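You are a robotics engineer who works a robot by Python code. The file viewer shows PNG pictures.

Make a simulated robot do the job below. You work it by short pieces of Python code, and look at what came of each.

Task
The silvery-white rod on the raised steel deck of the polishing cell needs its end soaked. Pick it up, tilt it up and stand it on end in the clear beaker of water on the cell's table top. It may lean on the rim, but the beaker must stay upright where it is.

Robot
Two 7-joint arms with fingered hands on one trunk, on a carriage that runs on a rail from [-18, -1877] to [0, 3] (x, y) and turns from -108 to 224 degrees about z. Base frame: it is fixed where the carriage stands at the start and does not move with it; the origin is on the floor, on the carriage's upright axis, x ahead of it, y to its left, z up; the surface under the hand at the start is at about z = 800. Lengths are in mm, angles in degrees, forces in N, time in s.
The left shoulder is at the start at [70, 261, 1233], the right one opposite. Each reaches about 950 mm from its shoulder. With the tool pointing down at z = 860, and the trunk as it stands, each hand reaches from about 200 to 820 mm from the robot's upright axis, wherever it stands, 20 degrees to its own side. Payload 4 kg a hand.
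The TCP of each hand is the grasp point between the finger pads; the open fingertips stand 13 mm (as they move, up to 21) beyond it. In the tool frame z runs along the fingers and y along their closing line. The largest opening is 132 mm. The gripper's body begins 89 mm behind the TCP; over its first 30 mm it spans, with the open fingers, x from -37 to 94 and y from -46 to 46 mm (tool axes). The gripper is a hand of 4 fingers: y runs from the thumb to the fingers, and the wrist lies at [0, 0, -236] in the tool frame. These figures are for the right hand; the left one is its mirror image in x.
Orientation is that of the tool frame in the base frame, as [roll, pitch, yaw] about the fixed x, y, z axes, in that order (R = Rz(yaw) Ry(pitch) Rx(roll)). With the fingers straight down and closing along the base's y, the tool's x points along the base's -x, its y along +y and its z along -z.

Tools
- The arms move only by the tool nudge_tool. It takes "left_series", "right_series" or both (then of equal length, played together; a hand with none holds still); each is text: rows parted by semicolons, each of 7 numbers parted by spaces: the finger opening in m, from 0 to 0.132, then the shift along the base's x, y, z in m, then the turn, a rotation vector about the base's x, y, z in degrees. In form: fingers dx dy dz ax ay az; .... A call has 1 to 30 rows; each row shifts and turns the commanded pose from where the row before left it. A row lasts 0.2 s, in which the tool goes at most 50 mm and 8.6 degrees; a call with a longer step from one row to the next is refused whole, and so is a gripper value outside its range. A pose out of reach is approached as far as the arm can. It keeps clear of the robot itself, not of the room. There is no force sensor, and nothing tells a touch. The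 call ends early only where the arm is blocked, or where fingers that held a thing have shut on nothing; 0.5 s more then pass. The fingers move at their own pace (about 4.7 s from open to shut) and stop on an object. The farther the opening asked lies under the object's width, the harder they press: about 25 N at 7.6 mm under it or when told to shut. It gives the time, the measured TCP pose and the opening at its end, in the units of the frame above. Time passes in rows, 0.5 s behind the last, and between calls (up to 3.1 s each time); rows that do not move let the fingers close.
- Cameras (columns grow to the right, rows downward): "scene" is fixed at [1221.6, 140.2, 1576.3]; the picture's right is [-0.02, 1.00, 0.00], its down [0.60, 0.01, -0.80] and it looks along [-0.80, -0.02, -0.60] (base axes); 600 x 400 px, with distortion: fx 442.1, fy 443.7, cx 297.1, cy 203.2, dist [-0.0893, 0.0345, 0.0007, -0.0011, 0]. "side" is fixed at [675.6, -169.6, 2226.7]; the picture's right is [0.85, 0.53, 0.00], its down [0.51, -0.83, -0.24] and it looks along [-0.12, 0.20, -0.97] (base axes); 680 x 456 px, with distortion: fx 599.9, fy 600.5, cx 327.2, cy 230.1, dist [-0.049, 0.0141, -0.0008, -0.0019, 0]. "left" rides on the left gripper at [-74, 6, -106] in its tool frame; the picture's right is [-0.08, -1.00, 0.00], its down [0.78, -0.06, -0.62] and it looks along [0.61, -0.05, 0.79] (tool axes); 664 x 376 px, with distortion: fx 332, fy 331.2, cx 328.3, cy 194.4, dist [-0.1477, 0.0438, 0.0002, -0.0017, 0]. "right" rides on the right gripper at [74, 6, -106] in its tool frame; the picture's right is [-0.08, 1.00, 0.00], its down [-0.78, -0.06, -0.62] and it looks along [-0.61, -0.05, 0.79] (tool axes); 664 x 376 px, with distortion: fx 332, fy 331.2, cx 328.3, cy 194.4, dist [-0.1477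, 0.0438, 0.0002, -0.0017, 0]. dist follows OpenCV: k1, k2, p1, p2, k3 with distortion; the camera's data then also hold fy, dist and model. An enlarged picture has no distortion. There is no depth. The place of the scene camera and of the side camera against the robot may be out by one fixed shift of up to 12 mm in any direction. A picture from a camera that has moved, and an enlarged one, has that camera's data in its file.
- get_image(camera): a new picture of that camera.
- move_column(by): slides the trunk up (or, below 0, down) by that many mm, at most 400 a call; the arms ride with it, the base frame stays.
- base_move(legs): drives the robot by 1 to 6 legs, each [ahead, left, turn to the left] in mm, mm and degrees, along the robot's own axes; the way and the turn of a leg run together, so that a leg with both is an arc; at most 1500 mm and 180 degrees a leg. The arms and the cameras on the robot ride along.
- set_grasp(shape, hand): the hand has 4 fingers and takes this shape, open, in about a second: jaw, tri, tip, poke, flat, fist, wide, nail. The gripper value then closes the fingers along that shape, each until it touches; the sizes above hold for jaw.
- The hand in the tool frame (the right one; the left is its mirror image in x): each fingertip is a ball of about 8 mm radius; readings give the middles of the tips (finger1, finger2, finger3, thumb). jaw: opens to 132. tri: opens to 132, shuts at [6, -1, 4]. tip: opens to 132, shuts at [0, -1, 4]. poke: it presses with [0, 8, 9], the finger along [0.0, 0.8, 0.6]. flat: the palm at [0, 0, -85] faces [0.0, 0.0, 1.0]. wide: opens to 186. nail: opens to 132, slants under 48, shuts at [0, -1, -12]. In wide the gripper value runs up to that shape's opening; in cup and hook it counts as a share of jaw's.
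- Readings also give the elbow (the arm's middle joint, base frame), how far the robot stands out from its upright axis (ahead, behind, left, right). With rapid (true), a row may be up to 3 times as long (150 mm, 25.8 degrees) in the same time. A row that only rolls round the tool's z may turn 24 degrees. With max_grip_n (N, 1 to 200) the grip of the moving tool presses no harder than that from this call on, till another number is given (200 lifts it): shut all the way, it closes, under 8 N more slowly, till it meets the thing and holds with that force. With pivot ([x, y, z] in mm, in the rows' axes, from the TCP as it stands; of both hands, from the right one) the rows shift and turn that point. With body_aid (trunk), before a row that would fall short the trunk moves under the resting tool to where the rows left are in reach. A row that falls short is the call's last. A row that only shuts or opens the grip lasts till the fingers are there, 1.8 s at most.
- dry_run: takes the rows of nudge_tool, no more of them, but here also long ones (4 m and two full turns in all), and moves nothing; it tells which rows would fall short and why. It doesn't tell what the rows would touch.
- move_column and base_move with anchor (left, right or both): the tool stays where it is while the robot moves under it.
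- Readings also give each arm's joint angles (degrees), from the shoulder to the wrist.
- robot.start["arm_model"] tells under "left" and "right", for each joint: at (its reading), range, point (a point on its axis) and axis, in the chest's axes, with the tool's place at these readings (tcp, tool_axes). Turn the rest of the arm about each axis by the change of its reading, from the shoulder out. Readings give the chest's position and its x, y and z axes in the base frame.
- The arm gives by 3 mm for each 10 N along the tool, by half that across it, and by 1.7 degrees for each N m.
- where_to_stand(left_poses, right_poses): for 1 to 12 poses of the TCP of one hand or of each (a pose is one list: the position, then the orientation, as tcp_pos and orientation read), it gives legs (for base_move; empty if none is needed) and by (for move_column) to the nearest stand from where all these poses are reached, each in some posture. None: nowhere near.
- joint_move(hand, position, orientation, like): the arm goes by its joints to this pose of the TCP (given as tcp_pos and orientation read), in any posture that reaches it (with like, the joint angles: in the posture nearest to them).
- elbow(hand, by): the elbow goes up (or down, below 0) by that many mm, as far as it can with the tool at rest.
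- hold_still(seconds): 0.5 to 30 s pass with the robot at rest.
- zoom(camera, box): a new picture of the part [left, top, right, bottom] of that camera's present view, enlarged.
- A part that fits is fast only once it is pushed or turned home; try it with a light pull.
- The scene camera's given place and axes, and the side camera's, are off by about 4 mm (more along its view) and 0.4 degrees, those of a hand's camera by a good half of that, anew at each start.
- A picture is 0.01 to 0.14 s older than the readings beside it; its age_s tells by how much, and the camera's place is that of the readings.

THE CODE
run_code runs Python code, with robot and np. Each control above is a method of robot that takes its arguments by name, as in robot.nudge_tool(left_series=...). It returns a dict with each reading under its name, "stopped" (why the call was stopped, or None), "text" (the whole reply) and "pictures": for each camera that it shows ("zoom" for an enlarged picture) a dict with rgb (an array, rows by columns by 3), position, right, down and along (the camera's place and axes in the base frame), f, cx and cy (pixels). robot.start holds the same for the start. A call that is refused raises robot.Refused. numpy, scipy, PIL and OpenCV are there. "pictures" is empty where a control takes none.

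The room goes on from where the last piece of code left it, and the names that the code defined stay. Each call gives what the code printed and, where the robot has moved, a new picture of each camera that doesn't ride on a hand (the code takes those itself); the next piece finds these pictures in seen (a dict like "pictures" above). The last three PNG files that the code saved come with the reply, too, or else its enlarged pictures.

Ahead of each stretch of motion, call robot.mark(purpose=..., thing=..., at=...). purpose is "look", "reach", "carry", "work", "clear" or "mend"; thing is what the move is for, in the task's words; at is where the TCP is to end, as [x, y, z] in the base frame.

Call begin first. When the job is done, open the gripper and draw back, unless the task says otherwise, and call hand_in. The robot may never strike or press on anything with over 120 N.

Request:
begin()

```text
The code runs in /workdir/runs/start0.
time: 0.0
left_tcp_pos: [473.4, 250.2, 1231.6]
left_orientation: [-180.0, 0.0, 180.0]
left_width: 131.9
left_shape: jaw
left_fingertips: [[-23.2, 74.2, 5.2], [-0.2, 74.4, 5.2], [23.1, 74.4, 4.7], [0.2, -75.9, 4.3]]
left_joint angles: [106.6, 46.9, -74.8, 96.8, -74.1, 115.2, -34.9]
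left_elbow: [333.7, 509.6, 1318.7]
right_tcp_pos: [663.9, -102.6, 1143.5]
right_orientation: [-180.0, 0.0, -180.0]
right_width: 132.0
right_shape: jaw
right_fingertips: [[22.4, 74.2, 4.9], [0.0, 74.4, 4.8], [-22.1, 74.2, 5.6], [-0.1, -75.7, 3.7]]
right_joint angles: [89.3, 14.2, -63.9, 78.2, 83.6, -115.2, -27.6]
right_elbow: [440.1, -323.6, 1241.3]
trunk travel left (down, up): [-710.0, 230.0]
robot x, y, heading: [2.1, 1.2, 0.4]
stands out: [710.0, 219.0, 590.0, 2088.0]
chest position: [1.0, -1.1, 1233.4]
chest axes: [[1.0, 0.0, 0.0], [0.0, 1.0, 0.0], [0.0, 0.0, 1.0]]
at 0 s; pictures: scene, side
```

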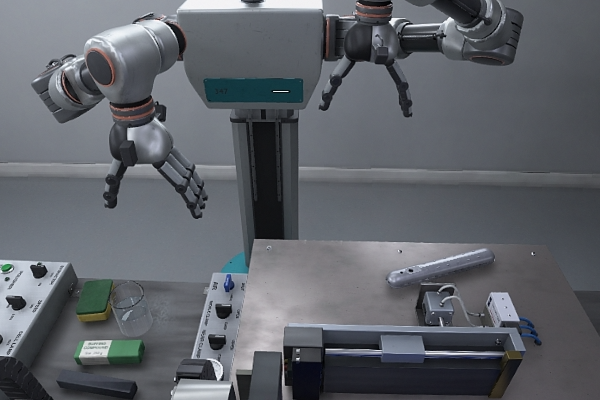

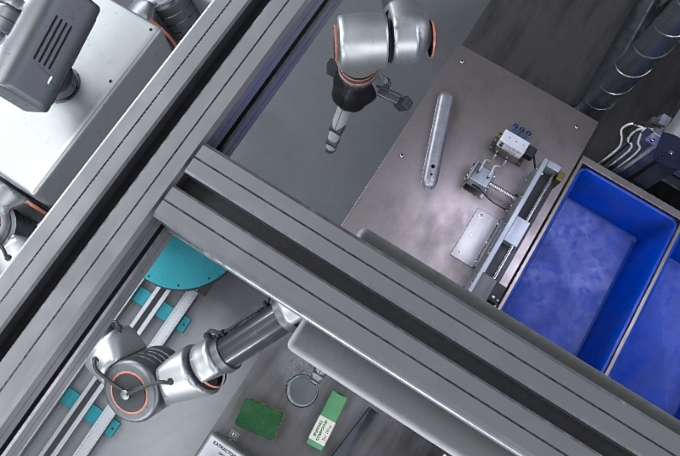

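```python
from PIL import Image
import json
print(robot.start.keys())
print(robot.start['arm_model'])
def sv(p,n):
    Image.fromarray(np.asarray(p['rgb']).astype(np.uint8)).save(n)
P={}
def z(cam,box,n):
    r=robot.zoom(camera=cam,box=box); p=r['pictures']['zoom']; P[n]=p; sv(p,n+'.png'); print(n,{k:v for k,v in p.items() if k!='rgb'},p['rgb'].shape); return p
z('scene',[370,220,520,320],'s_rod');z('scene',[70,260,190,350],'s_bk');z('side',[380,80,500,200],'d_rod')
```

```text
dict_keys(['stopped', 'text', 'time', 'left_tcp_pos', 'left_orientation', 'left_width', 'left_shape', 'left_fingertips', 'left_joint angles', 'left_elbow', 'right_tcp_pos', 'right_orientation', 'right_width', 'right_shape', 'right_fingertips', 'right_joint angles', 'right_elbow', 'trunk travel left (down, up)', 'robot x, y, heading', 'stands out', 'chest position', 'chest axes', 'pictures', 'arm_model'])
{'left': {'at': [106.57, 46.88, -74.83, 96.85, -74.13, 115.16, -34.92], 'range': [[-66.0, 170.0], [-23.0, 147.0], [-147.0, 147.0], [2.0, 144.0], [-164.0, 164.0], [-115.0, 115.0], [-172.0, 172.0]], 'point': [[70.0, 187.9, 0.0], [70.0, 261.0, 0.0], [143.2, 342.6, 21.8], [332.9, 512.3, 86.8], [410.4, 454.1, 139.5], [473.7, 250.3, 235.0], [473.7, 250.3, 180.0]], 'axis': [[0.0, -1.0, 0.0], [-0.2851, 0.0, 0.9585], [-0.6552, -0.7299, -0.1949], [0.4583, -0.1789, -0.8706], [-0.5182, 0.7421, -0.4252], [0.8199, 0.5725, -0.0001], [0.0001, 0.0001, 1.0]], 'slides': [False, False, False, False, False, False, False], 'tcp': [473.7, 250.2, -1.3], 'tool_axes': [[-1.0, -0.0001, 0.0001], [-0.0001, 1.0, -0.0001], [-0.0001, -0.0001, -1.0]]}, 'right': {'at': [89.31, 14.15, -63.93, 78.19, 83.6, -115.17, -27.55], 'range': [[-66.0, 170.0], [-23.0, 147.0], [-147.0, 147.0], [2.0, 144.0], [-164.0, 164.0], [-115.0, 115.0], [-172.0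, 172.0]], 'point': [[70.0, -188.0, 0.0], [70.0, -261.1, 0.0], [178.4, -288.4, -1.3], [438.3, -324.9, 9.3], [510.9, -253.1, 51.1], [662.3, -102.8, 146.7], [662.3, -102.8, 91.7]], 'axis': [[0.0, -1.0, 0.0], [-0.0121, 0.0, -0.9999], [0.9696, -0.2445, -0.0117], [-0.0966, -0.4262, 0.8995], [0.4186, 0.8025, 0.4252], [0.8866, -0.4625, 0.0001], [0.0001, -0.0001, -1.0]], 'slides': [False, False, False, False, False, False, False], 'tcp': [662.3, -102.8, -89.7], 'tool_axes': [[-1.0, -0.0001, -0.0001], [-0.0001, 1.0, -0.0001], [0.0001, -0.0001, -1.0]]}}
s_rod {'position': array([1221.6,  140.2, 1576.3]), 'right': array([-0.0237,  0.9997,  0.    ]), 'down': array([ 0.6034,  0.0143, -0.7973]), 'along': array([-0.7971, -0.0189, -0.6036]), 'f': 1698.2, 'cx': -281.0, 'cy': -64.0, 'age_s': 0.023} (396, 600, 3)
s_bk {'position': array([1221.6,  140.2, 1576.3]), 'right': array([-0.0237,  0.9997,  0.    ]), 'down': array([ 0.6034,  0.0143, -0.7973]), 'along': array([-0.7971, -0.0189, -0.6036]), 'f': 1872.0, 'cx': 1022.3, 'cy': -241.2, 'age_s': 0.023} (396, 600, 3)
d_rod {'position': array([ 675.6, -169.6, 2226.7]), 'right': array([0.8496, 0.5274, 0.    ]), 'down': array([ 0.5125, -0.8256, -0.2361]), 'along': array([-0.1245,  0.2006, -0.9717]), 'f': 2258.5, 'cx': -87.7, 'cy': 568.5, 'age_s': 0.022} (455, 680, 3)
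at 0 s; pictures: s_rod.png, s_bk.png, d_rod.png
```

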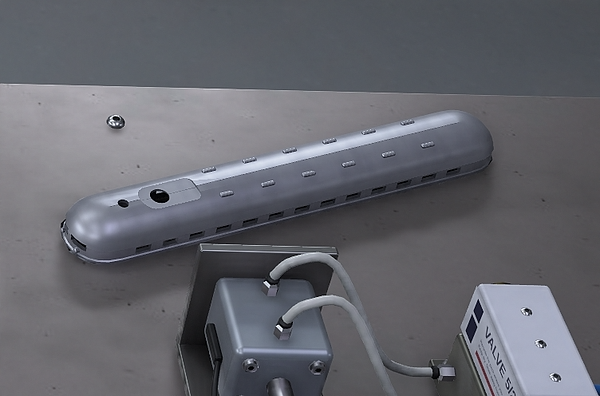

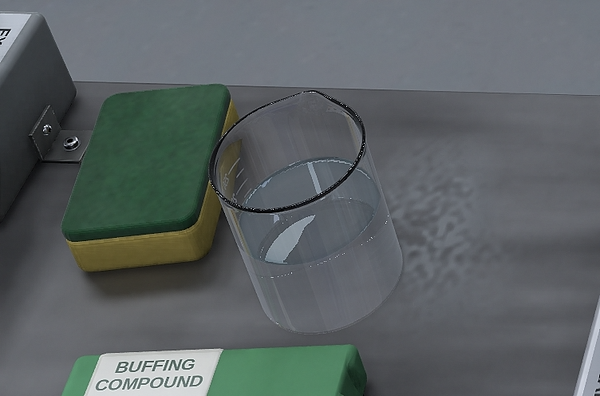

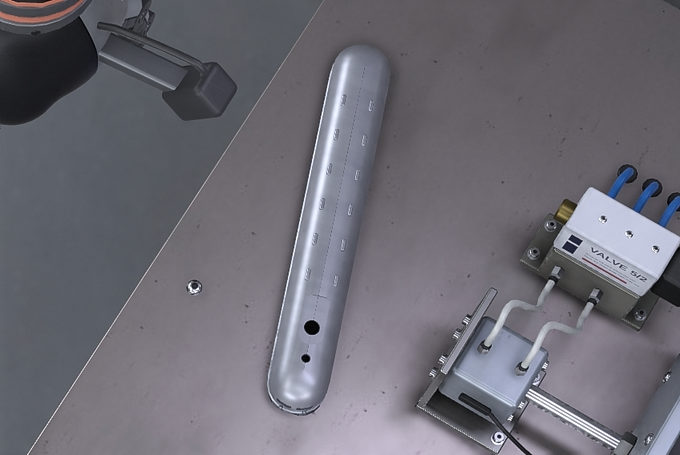

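```python
z('side',[255,345,365,430],'d_bk')
for c in ['left','right']:
    p=robot.get_image(camera=c)['pictures'][c];P[c+'0']=p;sv(p,c+'0.png');print({k:v for k,v in p.items() if k!='rgb'})
```

```text
d_bk {'position': array([ 675.6, -169.6, 2226.7]), 'right': array([0.8496, 0.5274, 0.    ]), 'down': array([ 0.5125, -0.8256, -0.2361]), 'along': array([-0.1245,  0.2006, -0.9717]), 'f': 3176.4, 'cx': 430.8, 'cy': -609.2, 'age_s': 0.022} (455, 680, 3)
{'position': array([ 548.1,  256.5, 1336.5]), 'right': array([ 0.0767, -0.9971,  0.001 ]), 'down': array([-0.785 , -0.0597,  0.6166]), 'along': array([-0.6147, -0.048 , -0.7873]), 'f': 332.0, 'cx': 328.3, 'cy': 194.4, 'fy': 331.2, 'dist': array([-0.1477,  0.0438,  0.0002, -0.0017,  0.    ]), 'model': 'radial', 'age_s': 0.022}
{'position': array([ 590.1,  -96.1, 1249. ]), 'right': array([7.77e-02, 9.97e-01, 4.00e-04]), 'down': array([ 0.7849, -0.0615,  0.6165]), 'along': array([ 0.6147, -0.0476, -0.7874]), 'f': 332.0, 'cx': 328.3, 'cy': 194.4, 'fy': 331.2, 'dist': array([-0.1477,  0.0438,  0.0002, -0.0017,  0.    ]), 'model': 'radial', 'age_s': 0.042}
at 0 s; pictures: d_bk.png, left0.png, right0.png
```

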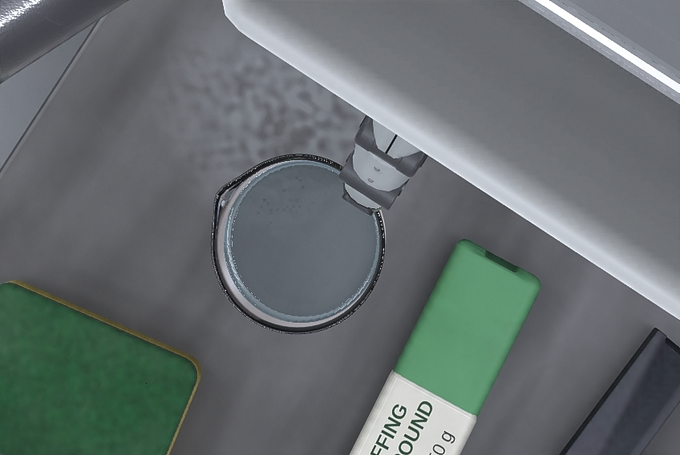

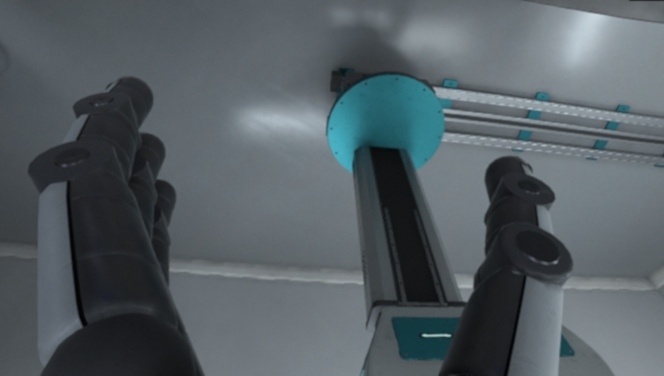

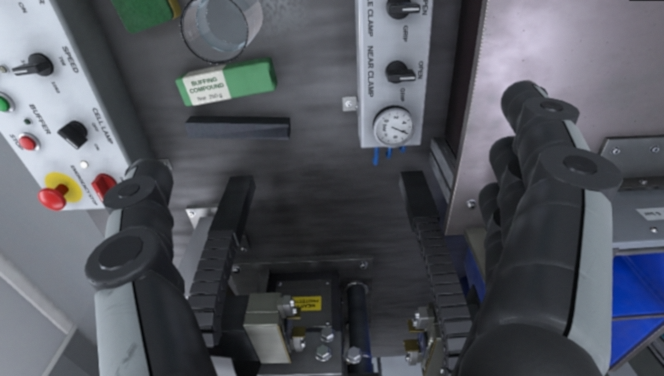

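```python
import cv2
from scipy.optimize import least_squares
from scipy.spatial.transform import Rotation as Rot
np.set_printoptions(precision=2,suppress=True)
def ray(p,u,v):
    if 'dist' in p:
        K=np.array([[p['f'],0,p['cx']],[0,p['fy'],p['cy']],[0,0,1]])
        x,y=cv2.undistortPoints(np.array([[[u,v]]],float),K,np.array(p['dist']))[0,0]
    else:
        x=(u-p['cx'])/p['f'];y=(v-p['cy'])/p['f']
    d=x*np.array(p['right'])+y*np.array(p['down'])+np.array(p['along'])
    return np.array(p['position'],float),d/np.linalg.norm(d)
def proj(p,X):
    X=np.atleast_2d(X).astype(float)-p['position']
    c=np.stack([X@p['right'],X@p['down'],X@p['along']],1)
    if 'dist' in p:
        K=np.array([[p['f'],0,p['cx']],[0,p['fy'],p['cy']],[0,0,1]])
        return cv2.projectPoints(c,np.zeros(3),np.zeros(3),K,np.array(p['dist']))[0][:,0]
    return np.stack([p['cx']+p['f']*c[:,0]/c[:,2],p['cy']+p['f']*c[:,1]/c[:,2]],1)
def tri(*obs):
    A=np.zeros((3,3));b=np.zeros(3);R=[]
    for n,u,v in obs:
        o,d=ray(P[n],u,v);M=np.eye(3)-np.outer(d,d);A+=M;b+=M@o;R.append((M,o))
    X=np.linalg.solve(A,b)
    return X,[round(float(np.linalg.norm(M@(X-o))),1) for M,o in R]
def onz(n,u,v,zz):
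    o,d=ray(P[n],u,v);return o+d*(zz-o[2])/d[2]
print('hole',tri(('s_rod',160,196),('d_rod',312,327)))
print('hole2',tri(('s_rod',123,203),('d_rod',305.5,358)))
print('screw',tri(('s_rod',115,122),('d_rod',194,287)))
print('stud',tri(('s_rod',407,123),('d_rod',344,99)))
print('stud',tri(('s_rod',428,145),('d_rod',371.5,106)))
print('stud',tri(('s_rod',208,170),('d_rod',308,274)))
print('stud',tri(('s_rod',226,194),('d_rod',335.5,280)))
print('plate',tri(('s_rod',336,248),('d_rod',492,289)))
print('valve screw',tri(('s_rod',527,312),('d_rod',603,219)))
print('spout',tri(('s_bk',312,91),('d_bk',218,193)))
z('scene',[200,220,600,400],'s_deck');z('side',[330,30,630,330],'d_deck');z('scene',[0,220,300,400],'s_tab')
```

```text
hole (array([637.22, 337.41, 978.53]), [2.7, 2.7])
hole2 (array([643.36, 318.39, 979.6 ]), [2.8, 2.8])
screw (array([564.4 , 330.29, 958.61]), [2.7, 2.7])
stud (array([582.77, 472.74, 978.72]), [2.2, 2.2])
stud (array([599.02, 477.83, 978.98]), [2.7, 2.7])
stud (array([619.12, 364.44, 978.86]), [2.5, 2.5])
stud (array([634.67, 370.02, 978.2 ]), [2.5, 2.5])
plate (array([ 714.  ,  391.12, 1027.17]), [2.8, 2.8])
valve screw (array([ 747.66,  461.03, 1027.42]), [2.4, 2.4])
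spout (array([ 606.82, -221.65,  901.57]), [4.0, 4.0])
s_deck {'position': array([1221.6,  140.2, 1576.3]), 'right': array([-0.02,  1.  ,  0.  ]), 'down': array([ 0.6 ,  0.01, -0.8 ]), 'along': array([-0.8 , -0.02, -0.6 ]), 'f': 635.4, 'cx': 142.1, 'cy': 87.2, 'age_s': 0.023} (396, 600, 3)
d_deck {'position': array([ 675.6, -169.6, 2226.7]), 'right': array([0.85, 0.53, 0.  ]), 'down': array([ 0.51, -0.83, -0.24]), 'along': array([-0.12,  0.2 , -0.97]), 'f': 896.1, 'cx': 134.5, 'cy': 303.7, 'age_s': 0.022} (455, 680, 3)
s_tab {'position': array([1221.6,  140.2, 1576.3]), 'right': array([-0.02,  1.  ,  0.  ]), 'down': array([ 0.6 ,  0.01, -0.8 ]), 'along': array([-0.8 , -0.02, -0.6 ]), 'f': 846.5, 'cx': 594.1, 'cy': -14.3, 'age_s': 0.023} (396, 600, 3)
at 0 s; pictures: s_deck.png, d_deck.png, s_tab.png
```

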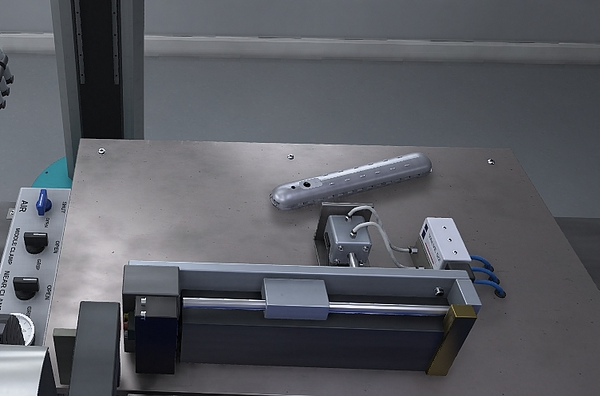

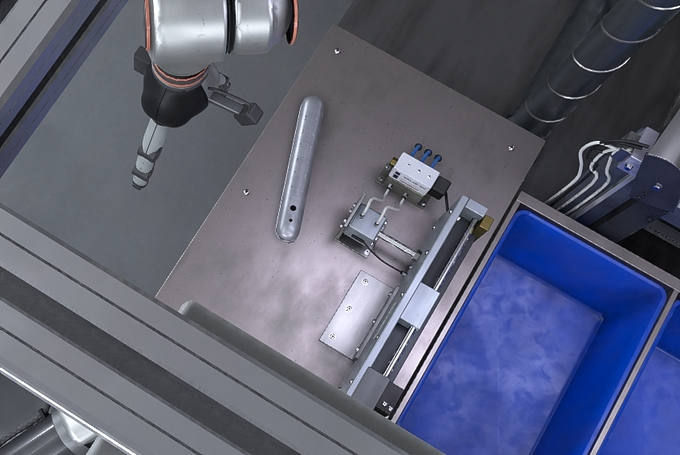

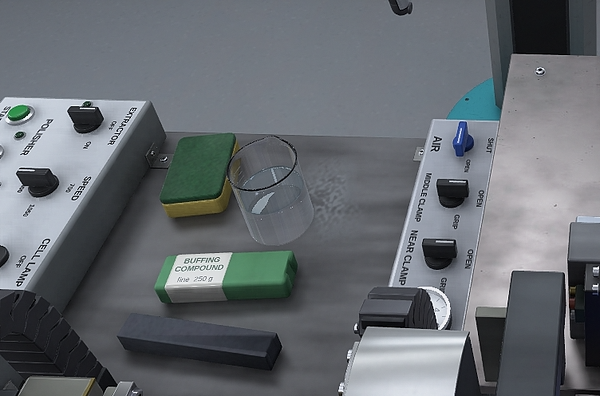

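```python
np.set_printoptions(precision=3,suppress=True)
def z(cam,box,n,pr=False):
    r=robot.zoom(camera=cam,box=box); p=r['pictures']['zoom']; P[n]=p; sv(p,n+'.png'); 
    if pr: print(n,{k:v for k,v in p.items() if k!='rgb'},p['rgb'].shape)
    return p
z('right',[130,0,350,150],'r_bk',1);z('right',[320,0,520,220],'r_pan',1);z('scene',[50,325,170,400],'s_comp',1)
```

```text
r_bk {'position': array([ 590.1,  -96.1, 1249. ]), 'right': array([0.078, 0.997, 0.   ]), 'down': array([ 0.785, -0.061,  0.617]), 'along': array([ 0.615, -0.048, -0.787]), 'f': 736.0, 'cx': 547.7, 'cy': 475.6, 'age_s': 0.042} (377, 664, 3)
r_pan {'position': array([ 590.1,  -96.1, 1249. ]), 'right': array([0.078, 0.997, 0.   ]), 'down': array([ 0.785, -0.061,  0.617]), 'along': array([ 0.615, -0.048, -0.787]), 'f': 515.9, 'cx': 173.6, 'cy': 334.5, 'age_s': 0.042} (377, 664, 3)
s_comp {'position': array([1221.6,  140.2, 1576.3]), 'right': array([-0.024,  1.   ,  0.   ]), 'down': array([ 0.603,  0.014, -0.797]), 'along': array([-0.797, -0.019, -0.604]), 'f': 2078.1, 'cx': 1204.4, 'cy': -569.0, 'age_s': 0.023} (396, 600, 3)
at 0 s; pictures: r_bk.png, r_pan.png, s_comp.png
```

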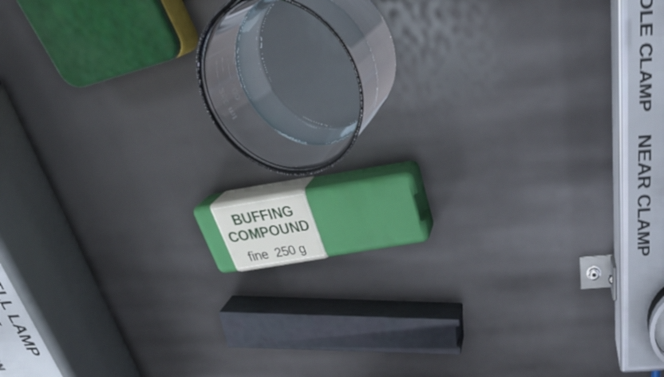

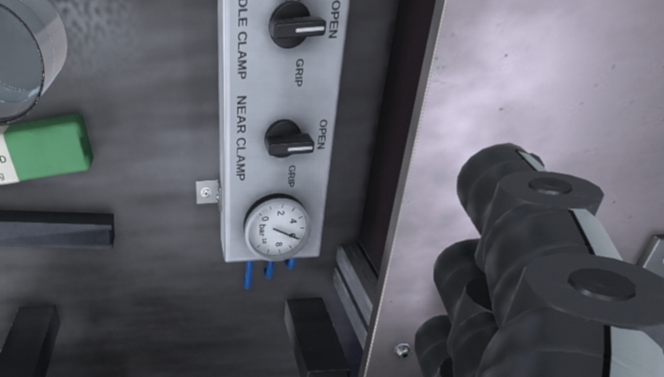

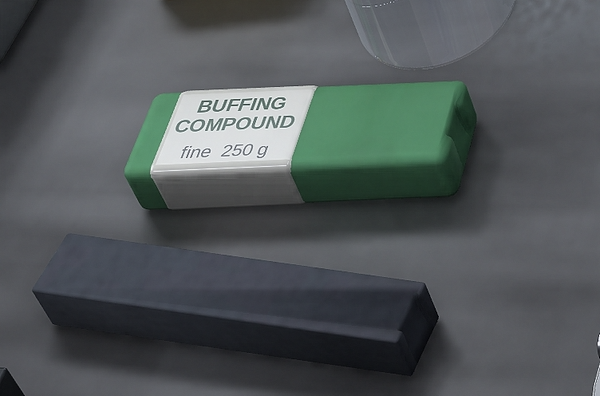

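```python
z('scene',[378,255,438,295],'s_e1');z('scene',[448,238,508,278],'s_e2');z('side',[400,150,460,195],'d_e1')
```

```text
at 0 s; pictures: s_e1.png, s_e2.png, d_e1.png
```

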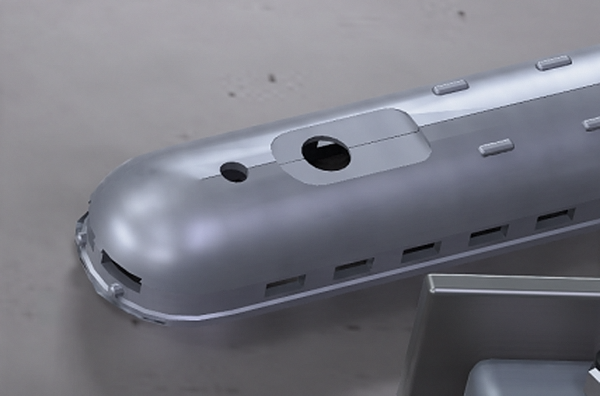

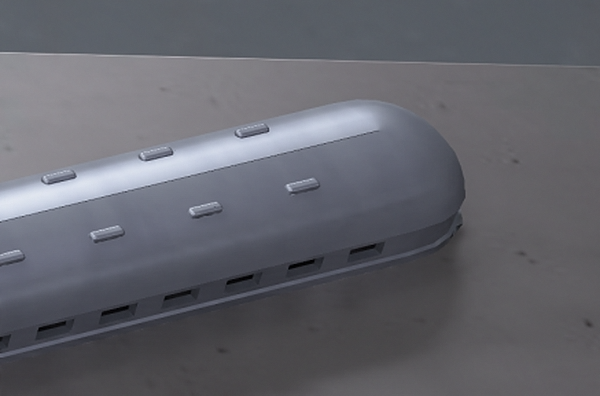

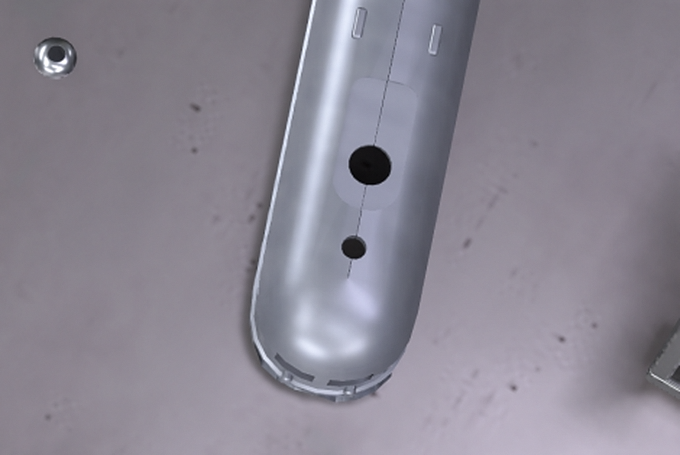

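```python
z('scene',[90,150,220,235],'s_rh');z('scene',[305,60,425,135],'s_lh');z('side',[290,90,420,170],'d_lh')
S=robot.start
def Rm(o): return Rot.from_euler('xyz',o,degrees=True).as_matrix()
def tips(S,h): return np.array(S[h+'_tcp_pos'])+np.array(S[h+'_fingertips'])@Rm(S[h+'_orientation']).T
for n,h in [('s_rh','right'),('s_lh','left'),('d_lh','left')]:
    im=np.ascontiguousarray(P[n]['rgb']).astype(np.uint8).copy()
    im=np.clip((im/255.)**0.6*255,0,255).astype(np.uint8)
    T=tips(S,h);uv=proj(P[n],T);print(n,uv)
    for X,(u,v) in zip(T,uv):
        r=8*P[n]['f']/((X-P[n]['position'])@P[n]['along'])
        cv2.circle(im,(int(round(u)),int(round(v))),int(r),(255,0,0),1)
    Image.fromarray(im).save(n+'.png')
print(proj(P['d_bk'],tips(S,'right')))
```

```text
s_rh [[525.875 237.48 ]
 [514.359 274.697]
 [501.633 315.276]
 [ 98.655 266.382]]
s_lh [[516.72  290.74 ]
 [506.055 263.112]
 [495.396 235.144]
 [100.192 256.238]]
d_lh [[503.983  -3.05 ]
 [447.724 -35.148]
 [390.825 -67.744]
 [221.433 305.026]]
[[ 563.401 -251.161]
 [ 619.666 -217.229]
 [ 674.676 -182.307]
 [ 387.347  166.533]]
at 0 s; pictures: s_rh.png, s_lh.png, d_lh.png
```

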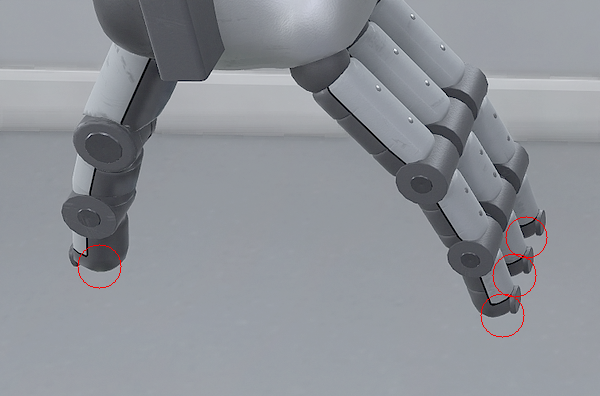

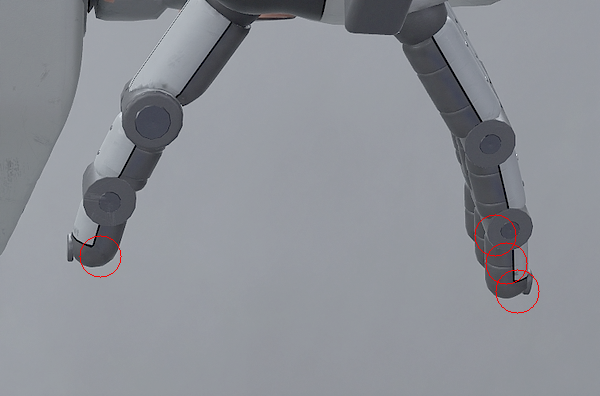

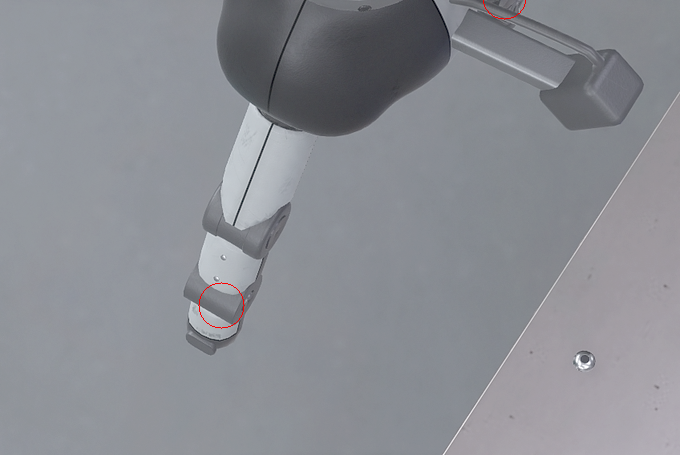

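```python
z('scene',[170,290,290,380],'s_pan');z('side',[275,362,335,412],'d_bk2');z('scene',[92,275,172,340],'s_bk2')
```

```text
at 0 s; pictures: s_pan.png, d_bk2.png, s_bk2.png
```

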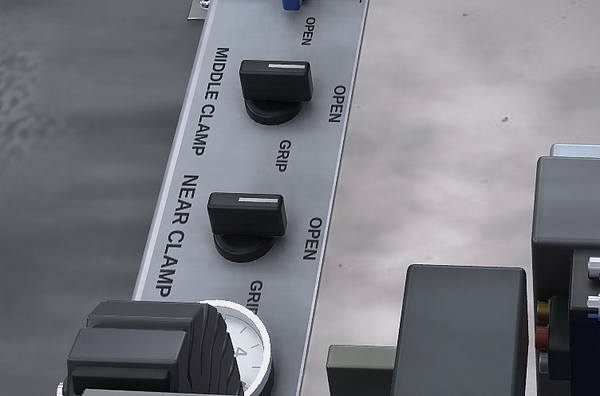

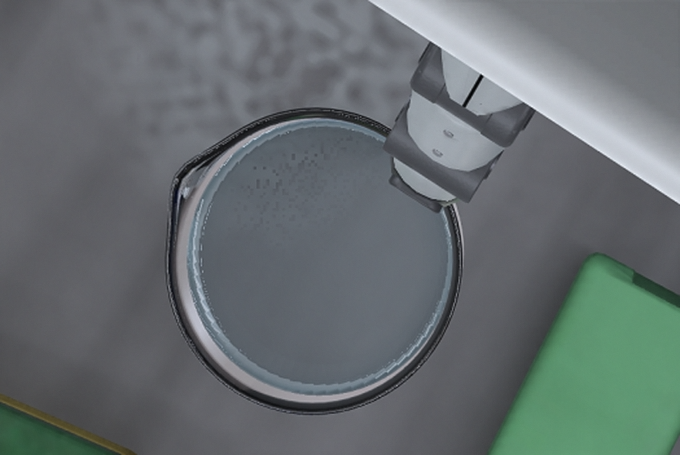

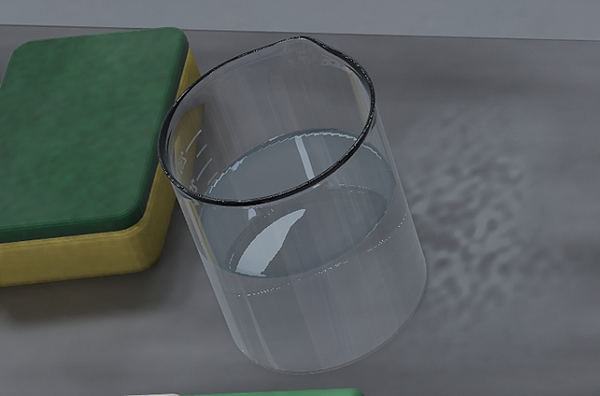

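```python
P0={k:dict(v) for k,v in P.items()}
def camkey(n): return {'s':'scene','d':'side','r':'right','l':'left'}[n[0]]
def corr(p,c):
    q=dict(p);R=Rot.from_rotvec(np.radians(c[3:6])).as_matrix()
    q['position']=np.array(p['position'])+c[:3]
    for k in ['right','down','along']: q[k]=R@np.array(p[k])
    return q
TL=tips(S,'left');TR=tips(S,'right')
known=[('s_rh',102,249,TR[3]),('s_rh',496,295,TR[2]),('s_lh',96,245,TL[3]),('s_lh',507,277,TL[0]),('d_lh',213,322,TL[3]),('d_bk2',432,172,TR[3])]
pts={'hole':[('s_e1',326,153),('d_e1',370,164)],'hole2':[('s_e1',234,172),('d_e1',354,247)],
'screw':[('s_rod',115,120),('d_e1',57,54)],'st1':[('s_rod',407,123),('d_rod',344,99)],'st2':[('s_rod',428,145),('d_rod',371.5,106)],
'st3':[('s_e1',450,87),('d_e1',359,22)],'st4':[('s_e1',496,148),('d_e1',435,39)],'plate':[('s_rod',336,248),('d_rod',492,289)],
'vs':[('s_rod',527,312),('d_rod',603,219)],'spot':[('s_e1',272,78),('d_e1',194,107)],'nub':[('s_e1',116,290),('d_e1',347,393)],
'G':[('s_comp',279,103),('r_bk',288,212),('d_bk',397,411)],'D':[('s_comp',288,122),('r_bk',304,225.5),('d_bk',424,410)],
'B':[('s_comp',203,106),('r_bk',236,220)],
'k1':[('s_pan',287,66),('r_pan',312,28)],'k2':[('s_pan',258,200),('r_pan',300,148)],'N':[('s_pan',190,181),('r_pan',241,100)],
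'spout':[('s_bk2',301,38),('d_bk2',177,178)]}
rim={'s_bk2':[(161,150),(167,174),(185,193),(230,203),(280,195),(320,177),(355,147),(372,110),(367,80),(172,112),(200,80)],
'd_bk2':[(320,111),(370,122),(460,260),(448,318),(418,366),(370,400),(315,411),(260,401),(210,366),(178,315),(170,265)],
'r_bk':[(198,62),(205,100),(228,138),(262,164),(297,172),(335,160),(358,130),(361,95),(347,50),(320,17),(204,32)]}
base_pts=[(300,373),(350,362),(390,337),(418,303),(260,364)]
names=list(pts)
X0=np.array([tri(*pts[k])[0] for k in names])
def unpack(x):
    sh=x[18:21]
    C={'scene':x[0:6].copy(),'side':x[6:12].copy(),'right':x[12:18].copy()}
    C['scene'][:3]+=sh;C['side'][:3]+=sh
    return C,x[21:25],x[25:].reshape(-1,3)
def mm(q,X,u,v):
    return (proj(q,X)[0]-[u,v])*((X-q['position'])@q['along'])/q['f']
def res(x):
    C,b,X=unpack(x);r=[]
    Q={n:corr(P0[n],C[camkey(n)]) for n in P0 if n[0]!='l'}
    for n,u,v,T in known: r+=list(mm(Q[n],T,u,v)/1.2)
    for k,Xk in zip(names,X):
        for n,u,v in pts[k]: r+=list(mm(Q[n],Xk,u,v)/0.6)
    for n in rim:
        for u,v in rim[n]:
            o,d=ray(Q[n],u,v);Y=o+d*(b[2]-o[2])/d[2];r.append((np.linalg.norm(Y[:2]-b[:2])-b[3])/0.8)
    r+=list(x[0:3]/4)+list(x[3:6]/.3)+list(x[6:9]/4)+list(x[9:12]/.3)+list(x[12:15]/2)+list(x[15:18]/.2)+list(x[18:21]/6)
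    return np.array(r)
x0=np.r_[np.zeros(21),[645,-220,900,38],X0.ravel()]
sol=least_squares(res,x0);C,bk,X=unpack(sol.x)
cov=np.linalg.inv(sol.jac.T@sol.jac)
print(sol.cost,C,bk,np.sqrt(np.diag(cov))[21:28])
LM=dict(zip(names,X))
for k in names: print(k,LM[k])
print(sol.fun[:12])
for n in P0:
    if n[0]!='l': P[n]=corr(P0[n],C[camkey(n)])
for zz in [795,800,805]:
    print(zz,[round(np.linalg.norm(onz('s_bk2',u,v,zz)[:2]-bk[:2]),1) for u,v in base_pts])
```

```text
10.171909683165383 {'scene': array([ 7.158,  3.043, -1.832,  0.076,  0.008,  0.096]), 'side': array([ 1.901,  6.668, -2.819,  0.11 ,  0.044,  0.331]), 'right': array([ 1.993, -0.151, -0.762, -0.05 , -0.051, -0.045])} [ 647.948 -215.978  895.777   34.36 ] [1.168 1.053 1.825 0.185 1.612 1.252 2.097]
hole [635.285 345.664 969.732]
hole2 [641.89  326.662 970.821]
screw [562.562 338.101 951.878]
st1 [579.344 482.81  969.111]
st2 [595.623 488.16  969.118]
st3 [616.766 373.248 969.877]
st4 [632.92  378.901 969.511]
plate [ 711.924  400.913 1017.5  ]
vs [ 745.267  472.357 1016.748]
spot [594.593 344.928 949.506]
nub [656.876 303.736 953.155]
G [ 718.798 -253.191  830.622]
D [ 727.525 -246.628  829.954]
B [ 721.303 -283.917  830.713]
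k1 [647.473 -13.728 873.791]
k2 [722.322 -15.408 873.489]
N [693.311 -54.803 846.428]
spout [ 610.079 -217.092  896.211]
[-1.363 -0.108  0.432  0.761 -0.663 -0.358  0.216  0.492 -0.27  -0.18
  0.885 -1.109]
795 [np.float64(27.8), np.float64(26.3), np.float64(27.1), np.float64(30.3), np.float64(30.4)]
800 [np.float64(31.2), np.float64(30.5), np.float64(30.7), np.float64(32.3), np.float64(32.1)]
805 [np.float64(34.8), np.float64(34.7), np.float64(34.4), np.float64(34.6), np.float64(34.2)]
at 0 s; pictures: none, as the robot has not moved
```

```python
a=(LM['st1']+LM['st2'])/2-LM['hole2'];a[2]=0;a/=np.linalg.norm(a);nrm=np.array([a[1],-a[0],0]);print(a,np.degrees(np.arctan2(a[1],a[0])))
o=LM['hole'].copy();o[2]=950
def loc(X): return np.array([(X-o)@a,(X-o)@nrm,X[2]-950])
for k in ['hole','hole2','st1','st2','st3','st4','nub','plate','vs']: print(k,loc(LM[k]))
for n,u,v,zz in [('d_e1',312,2,952),('d_e1',254,300,952),('d_e1',476,2,958),('d_e1',415,320,958),('d_e1',318,402,952),('d_rod',362,44,962),('d_rod',331,70,952),('d_rod',391,72,958),('s_e1',170,323,950),('s_e1',598,222,950),('s_e2',2,358,950),('s_e2',410,258,950),('s_e2',462,222,952),('s_e1',76,235,952)]:
    print(n,u,v,loc(onz(n,u,v,zz)))
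# deck corners, obstacles
print('deck',onz('s_deck',79,139,950),onz('s_deck',510,148,950),onz('d_deck',335,25,950),onz('d_deck',155,297,950))
print('plate',tri(('s_rod',200,244),('d_rod',437,376)), onz('d_rod',417,405,950))
print('slide',tri(('s_deck',473,278),('d_deck',486,208)))
print('blue knob',onz('s_tab',462,130,880))
print('panel corner',onz('s_tab',148,101,880),onz('s_tab',148,101,900),onz('s_tab',165,135,800))
z('side',[220,180,660,456],'d_lamp');z('side',[0,0,340,300],'d_g');z('scene',[150,0,600,150],'s_top')
```

```text
[-0.324  0.946  0.   ] 108.90964776959159
hole [ 0.     0.    19.732]
hole2 [-20.117   0.091  20.821]
st1 [147.873  -8.477  19.111]
st2 [147.659   8.658  19.118]
st3 [32.096 -8.58  19.877]
st4 [32.21   8.534 19.511]
nub [-46.663   6.838   3.155]
plate [27.43  90.407 67.5  ]
vs [ 84.212 145.104  66.748]
d_e1 312 2 [ 41.953 -18.026   2.   ]
d_e1 254 300 [-29.947 -17.151   2.   ]
d_e1 476 2 [47.808 17.063  8.   ]
d_e1 415 320 [-28.558  17.714   8.   ]
d_e1 318 402 [-49.913   1.127   2.   ]
d_rod 362 44 [189.951  -3.806  12.   ]
d_rod 331 70 [173.89 -18.16   2.  ]
d_rod 391 72 [177.826  17.212   8.   ]
s_e1 170 323 [-38.763  15.064   0.   ]
s_e1 598 222 [54.162 16.595  0.   ]
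s_e2 2 358 [76.189 17.324  0.   ]
s_e2 410 258 [173.107  18.003   0.   ]
s_e2 462 222 [188.421  13.853   2.   ]
s_e1 76 235 [-46.747  -9.409   2.   ]
deck [532.555  33.617 950.   ] [535.237 659.095 950.   ] [538.602 655.767 950.   ] [531.764 126.24  950.   ]
plate (array([ 710.695,  340.789, 1016.413]), [1.4, 1.4]) [711.333 344.814 950.   ]
slide (array([ 859.48 ,  440.053, 1080.092]), [0.2, 0.2])
blue knob [580.562 -18.865 880.   ]
panel corner [ 545.207 -386.779  880.   ] [ 564.892 -371.515  900.   ] [ 523.88  -400.882  800.   ]
at 0 s; pictures: d_lamp.png, d_g.png, s_top.png
```

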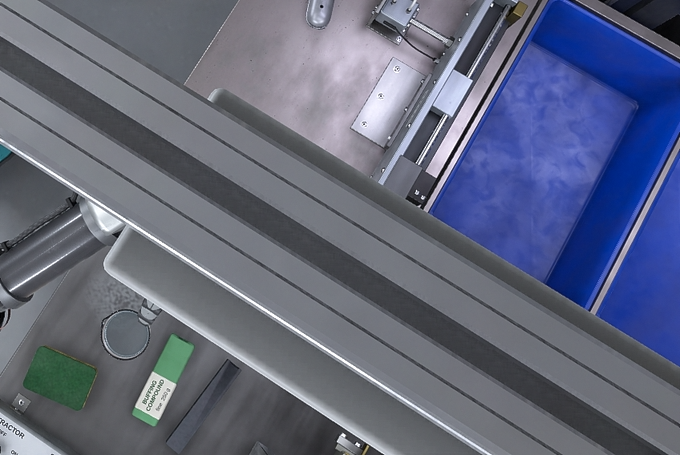

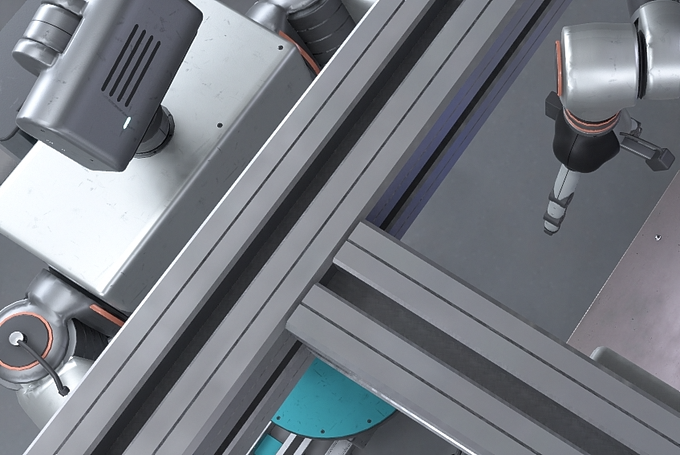

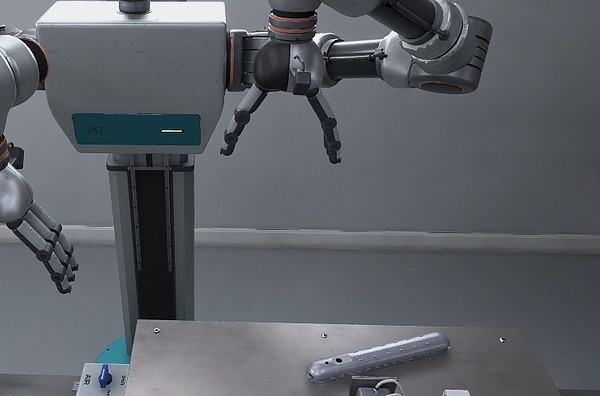

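```python
ez=np.array([0,0,1.])
cmd={h:(np.array(S[h+'_tcp_pos'],float),Rm(S[h+'_orientation'])) for h in ['left','right']}
def frame(x,zt): return np.stack([x,np.cross(zt,x),zt],1)
def ease(n):
    t=np.arange(1,n+1)/n; return t*t*(3-2*t)
def slerp(R0,R1,s): return Rot.from_rotvec(Rot.from_matrix(R1@R0.T).as_rotvec()*s).as_matrix()@R0
def line(A,B,n): return [(A[0]+(B[0]-A[0])*s,slerp(A[1],B[1],s)) for s in ease(n)]
def rows(A,path,w):
    out=[];p,R=A
    ws=w if hasattr(w,'__len__') else [w]*len(path)
    for (q,Q),wi in zip(path,ws):
        d=(q-p)/1000;rv=Rot.from_matrix(Q@R.T).as_rotvec(degrees=True)
        out.append('%.4f %.5f %.5f %.5f %.3f %.3f %.3f'%(wi/1000,*d,*rv));p,R=q,Q
    return '; '.join(out)
Rg=frame(a,-ez); G=o+35*a; G[2]=968
pre=(G+[0,0,65],Rg)
def Rplace(hd,al):
    h=np.array([np.cos(np.radians(hd)),np.sin(np.radians(hd)),0]);al=np.radians(al)
    return frame(-(np.cos(al)*ez+np.sin(al)*h),np.cos(al)*h-np.sin(al)*ez),h
print(G)
for hd in [-35,-50,-65]:
    Rp,h=Rplace(hd,14)
    tip=np.array([bk[0],bk[1],803])+4*h
    fin=tip-155*Rp[:,0]-18*Rp[:,2]
    path=[pre,(G,Rg),(G+[0,0,80],Rg),(fin+[0,0,130],Rp),(fin,Rp),(fin-90*Rp[:,2],Rp)]
    print(hd,fin,fin-236*Rp[:,2])
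    Rr=(np.array([500,-390,1150.]),Rot.from_euler('z',25,degrees=True).as_matrix()@cmd['right'][1])
    r=robot.dry_run(left_series=rows(cmd['left'],path,60),right_series=rows(cmd['right'],[cmd['right'],cmd['right'],Rr,Rr,Rr,Rr],132));print(r['text'])
```

```text
[623.942 378.775 968.   ]
-35 [ 667.635 -229.763  957.75 ] [ 480.057  -98.42  1014.844]
left hand would fall short: row 5, 6 (row 5: the arm would meet the robot's body; short by 87.0 mm and 0.0 degrees; another posture of the arm reaches the last pose; with body_aid the robot looks for a place from which the rows are in reach)
left fingertips at the last pose, as now bent (base frame): [[647.0, -125.0, 1001.0], [643.0, -122.0, 978.0], [638.0, -119.0, 956.0], [556.0, -244.0, 979.0]]
right fingertips at the last pose, as now bent (base frame): [[446.0, -333.0, 1145.0], [467.0, -323.0, 1145.0], [488.0, -313.0, 1145.0], [530.0, -458.0, 1146.0]]
-50 [ 663.396 -234.388  957.75 ] [ 516.205  -58.972 1014.844]
every row is in reach
left fingertips at the last pose, as now bent (base frame): [[671.0, -128.0, 1001.0], [667.0, -124.0, 978.0], [664.0, -119.0, 956.0], [552.0, -219.0, 979.0]]
right fingertips at the last pose, as now bent (base frame): [[446.0, -333.0, 1145.0], [467.0, -323.0, 1145.0], [488.0, -313.0, 1145.0], [530.0, -458.0, 1146.0]]
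-65 [ 658.105 -237.759  957.75 ] [ 561.33   -30.224 1014.844]
every row is in reach
left fingertips at the last pose, as now bent (base frame): [[693.0, -137.0, 1001.0], [691.0, -132.0, 978.0], [688.0, -127.0, 956.0], [554.0, -194.0, 979.0]]
right fingertips at the last pose, as now bent (base frame): [[446.0, -333.0, 1145.0], [467.0, -323.0, 1145.0], [488.0, -313.0, 1145.0], [530.0, -458.0, 1146.0]]
at 0 s; pictures: scene, side
```

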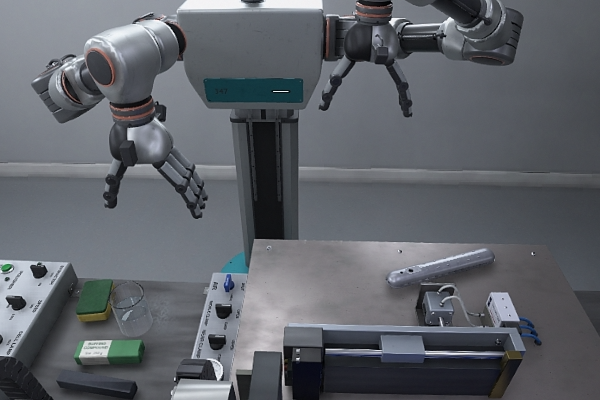

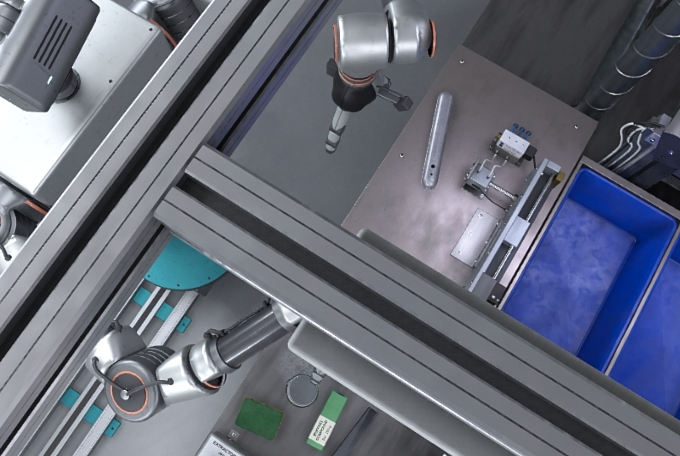

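```python
def show(r):
    for k in ['stopped','time','left_tcp_pos','left_orientation','left_width','left_fingertips','left_joint angles','left_elbow','right_tcp_pos','right_elbow','chest position']: print(k,r[k])
def hc(c,n,box=None):
    p=robot.get_image(camera=c)['pictures'][c] if box is None else robot.zoom(camera=c,box=box)['pictures']['zoom']
    P[n]=p;sv(p,n+'.png');return p
def zc(cam,box,n):
    z(cam,box,n);P0[n]=P[n];P[n]=corr(P[n],C[cam]);return P[n]
robot.mark(purpose='reach',thing='silvery-white rod',at=[float(v) for v in G.round(1)])
n=16;path=[]
A=cmd['left']
for t in np.arange(1,n+1)/n:
    s=t*t*(3-2*t)
    c=np.array([pre[0][0],pre[0][1],1150.])
    p=(1-s)**2*A[0]+2*s*(1-s)*c+s*s*pre[0]
    path.append((p,slerp(A[1],Rg,s)))
ws=np.maximum(60,132-5.5*np.arange(1,n+1))
r=robot.nudge_tool(left_series=rows(A,path,ws));cmd['left']=path[-1];show(r)
hc('left','l1')
```

```text
stopped None
time 3.6
left_tcp_pos [625.2, 377.9, 1032.6]
left_orientation [-179.9, 0.0, 108.9]
left_width 59.5
left_fingertips [[-23.6, 38.4, 5.8], [-0.1, 38.0, 4.2], [23.1, 38.7, 5.1], [0.2, -38.7, 3.5]]
left_joint angles [97.1, 50.5, -96.1, 71.9, -85.5, 90.8, -139.9]
left_elbow [326.7, 528.5, 1261.6]
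right_tcp_pos [664.0, -102.6, 1143.4]
right_elbow [440.1, -323.6, 1241.3]
chest position [1.1, -1.1, 1233.6]
at 4 s; pictures: scene, side, l1.png
```

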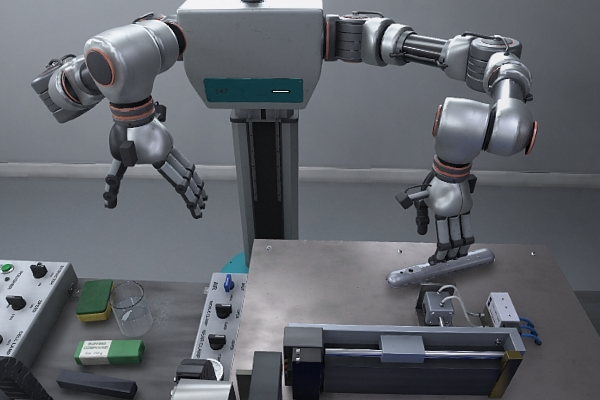

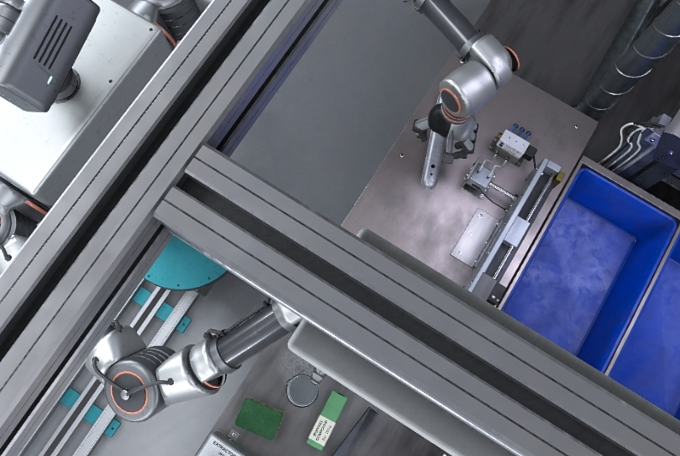

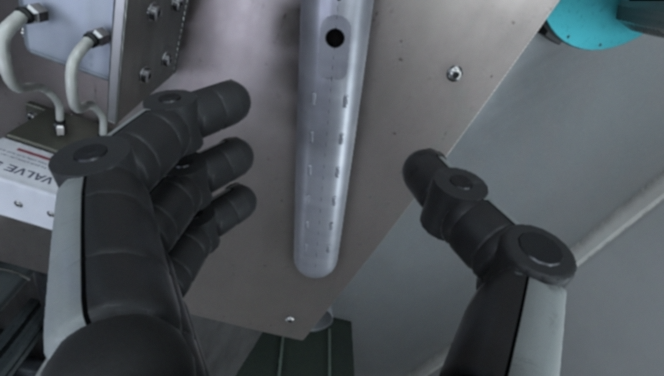

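```python
print(proj(P['l1'],[LM['hole'],LM['screw'],LM['st3'],LM['st4'],LM['st1'],LM['st2']]))
hc('left','l1z',[170,0,510,290])
zc('scene',[385,160,525,300],'s_g');zc('side',[400,100,510,200],'d_g')
T=tips(r,'left');rpre=r
for n in ['l1z','s_g','d_g']:
    im=np.clip((np.ascontiguousarray(P[n]['rgb'])/255.)**0.7*255,0,255).astype(np.uint8)
    for X,(u,v) in zip(T,proj(P[n],T)):
        cv2.circle(im,(int(round(u)),int(round(v))),int(8*P[n]['f']/((X-P[n]['position'])@P[n]['along'])),(255,0,0),1)
    for k in ['hole','screw','st1','st2','st3','st4','spot']:
        u,v=proj(P[n],LM[k])[0];cv2.circle(im,(int(round(u)),int(round(v))),2,(0,255,0),-1)
        if n=='l1z':print(k,u,v)
    Image.fromarray(im).save(n+'.png')
```

```text
[[337.362  47.474]
 [455.701  81.534]
 [347.724 109.067]
 [316.168 106.636]
 [330.111 252.79 ]
 [307.426 251.39 ]]
hole 325.7720622094779 74.53938509272064
screw 472.90662674280895 114.88134740001317
st1 316.68923499392446 325.4773029754544
st2 289.5266945232347 323.80575173285126
st3 337.94832757903964 152.3484843579492
st4 299.9361644464085 149.4217365710827
spot 405.4324426422876 99.14327779601504
at 4 s; pictures: l1z.png, s_g.png, d_g.png
```

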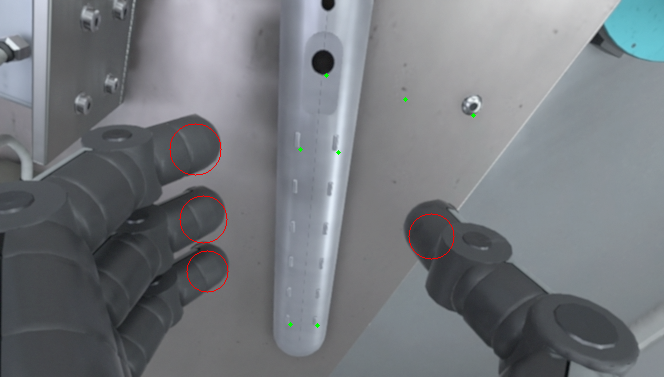

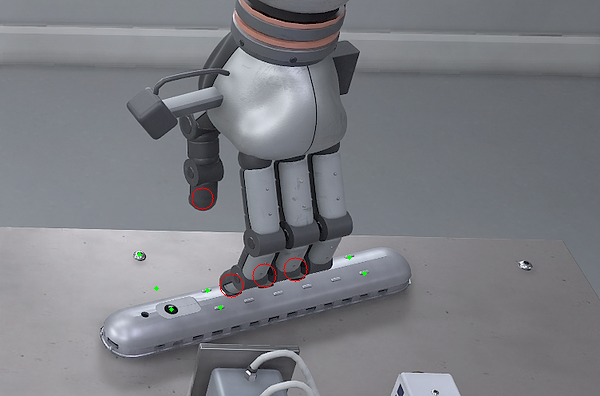

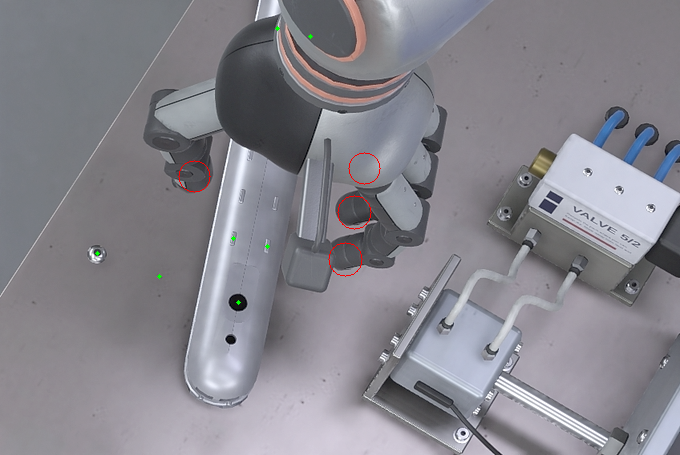

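```python
P0['l1z']=P['l1z']
known+= [('l1z',195,142,T[0]),('l1z',202,211,T[1]),('l1z',206,264,T[2]),('l1z',430,227,T[3]),('s_g',203,197,T[3]),('d_g',194,177,T[3]),('d_g',347,255,T[0]),('d_g',354,210,T[1])]
pts['hole'].append(('l1z',322.5,61.5));pts['screw'].append(('l1z',473,105));pts['st3'].append(('l1z',335.5,143));pts['st4'].append(('l1z',297,140));pts['spot'].append(('l1z',404,89));pts['st1'].append(('l1z',314.5,321));pts['st2'].append(('l1z',288,319))
def unpack(x):
    sh=x[18:21]
    C={'scene':x[0:6].copy(),'side':x[6:12].copy(),'right':x[12:18].copy(),'left':x[-6:].copy()}
    C['scene'][:3]+=sh;C['side'][:3]+=sh
    return C,x[21:25],x[25:-6].reshape(-1,3)
def res(x):
    C,b,X=unpack(x);r=[]
    Q={n:corr(P0[n],C[camkey(n)]) for n in P0}
    for n,u,v,T in known: r+=list(mm(Q[n],T,u,v)/1.2)
    for k,Xk in zip(names,X):
        for n,u,v in pts[k]: r+=list(mm(Q[n],Xk,u,v)/0.6)
    for n in rim:
        for u,v in rim[n]:
            o_,d=ray(Q[n],u,v);Y=o_+d*(b[2]-o_[2])/d[2];r.append((np.linalg.norm(Y[:2]-b[:2])-b[3])/0.8)
    r+=list(x[0:3]/4)+list(x[3:6]/.3)+list(x[6:9]/4)+list(x[9:12]/.3)+list(x[12:15]/2)+list(x[15:18]/.2)+list(x[18:21]/6)+list(x[-6:-3]/2)+list(x[-3:]/.25)
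    return np.array(r)
sol=least_squares(res,np.r_[sol.x,np.zeros(6)]);C,bk,X=unpack(sol.x);LM=dict(zip(names,X))
cov=np.linalg.inv(sol.jac.T@sol.jac)
print(sol.cost,C,bk,np.sqrt(np.diag(cov))[21:28])
for n in P0: P[n]=corr(P0[n],C[camkey(n)])
for k in ['hole','hole2','st1','st2','st3','st4','nub','spot','screw','plate','vs']: print(k,loc(LM[k]))
print('tcp',loc(np.array(rpre['left_tcp_pos'])))
k=tri(('s_g',251,241),('d_g',405,240),('l1z',15,203));print('knuckle axis',loc(k[0]),k[1])
k=tri(('s_g',246,280),('d_g',378,264),('l1z',117,135));print('knuckle2 axis',loc(k[0]),k[1])
k=tri(('s_rod',200,244),('d_rod',437,376));print('plate',loc(k[0]))
for u,v in [(90,19),(84,103),(113,83)]:
    o_,d=ray(P['l1z'],u,v);print(loc(o_+d*(706-o_[0])/d[0]))
```

```text
15.319217768670462 {'scene': array([ 7.057,  3.03 , -2.639,  0.019,  0.045,  0.086]), 'side': array([ 0.407,  7.129, -3.848,  0.078, -0.027,  0.233]), 'right': array([ 2.093, -0.323, -0.579, -0.075, -0.062, -0.053]), 'left': array([-1.329,  2.244,  0.511,  0.062,  0.13 , -0.075])} [ 648.029 -216.143  896.483   34.322] [1.087 0.992 1.64  0.179 0.639 0.69  1.378]
hole [-1.625  0.807 20.863]
hole2 [-21.34    0.665  21.622]
st1 [146.03   -7.496  20.371]
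st2 [145.972   9.344  20.043]
st3 [30.664 -7.833 20.784]
st4 [30.745  9.24  20.433]
nub [-47.851   7.376   4.008]
spot [ 11.081 -37.949   0.487]
screw [ 15.008 -70.486   2.878]
plate [26.054 90.883 68.159]
vs [ 82.577 145.56   67.493]
tcp [33.764  0.906 82.6  ]
knuckle axis [  1.469  56.037 130.453] [0.4, 0.8, 0.6]
knuckle2 axis [ 4.582 53.162 93.976] [2.9, 1.6, 1.3]
plate [-30.242  70.193  67.025]
[-15.88   69.309  58.874]
[ 8.131 77.535 58.93 ]
[ 8.097 77.523 35.631]
at 4 s; pictures: none, as the robot has not moved
```

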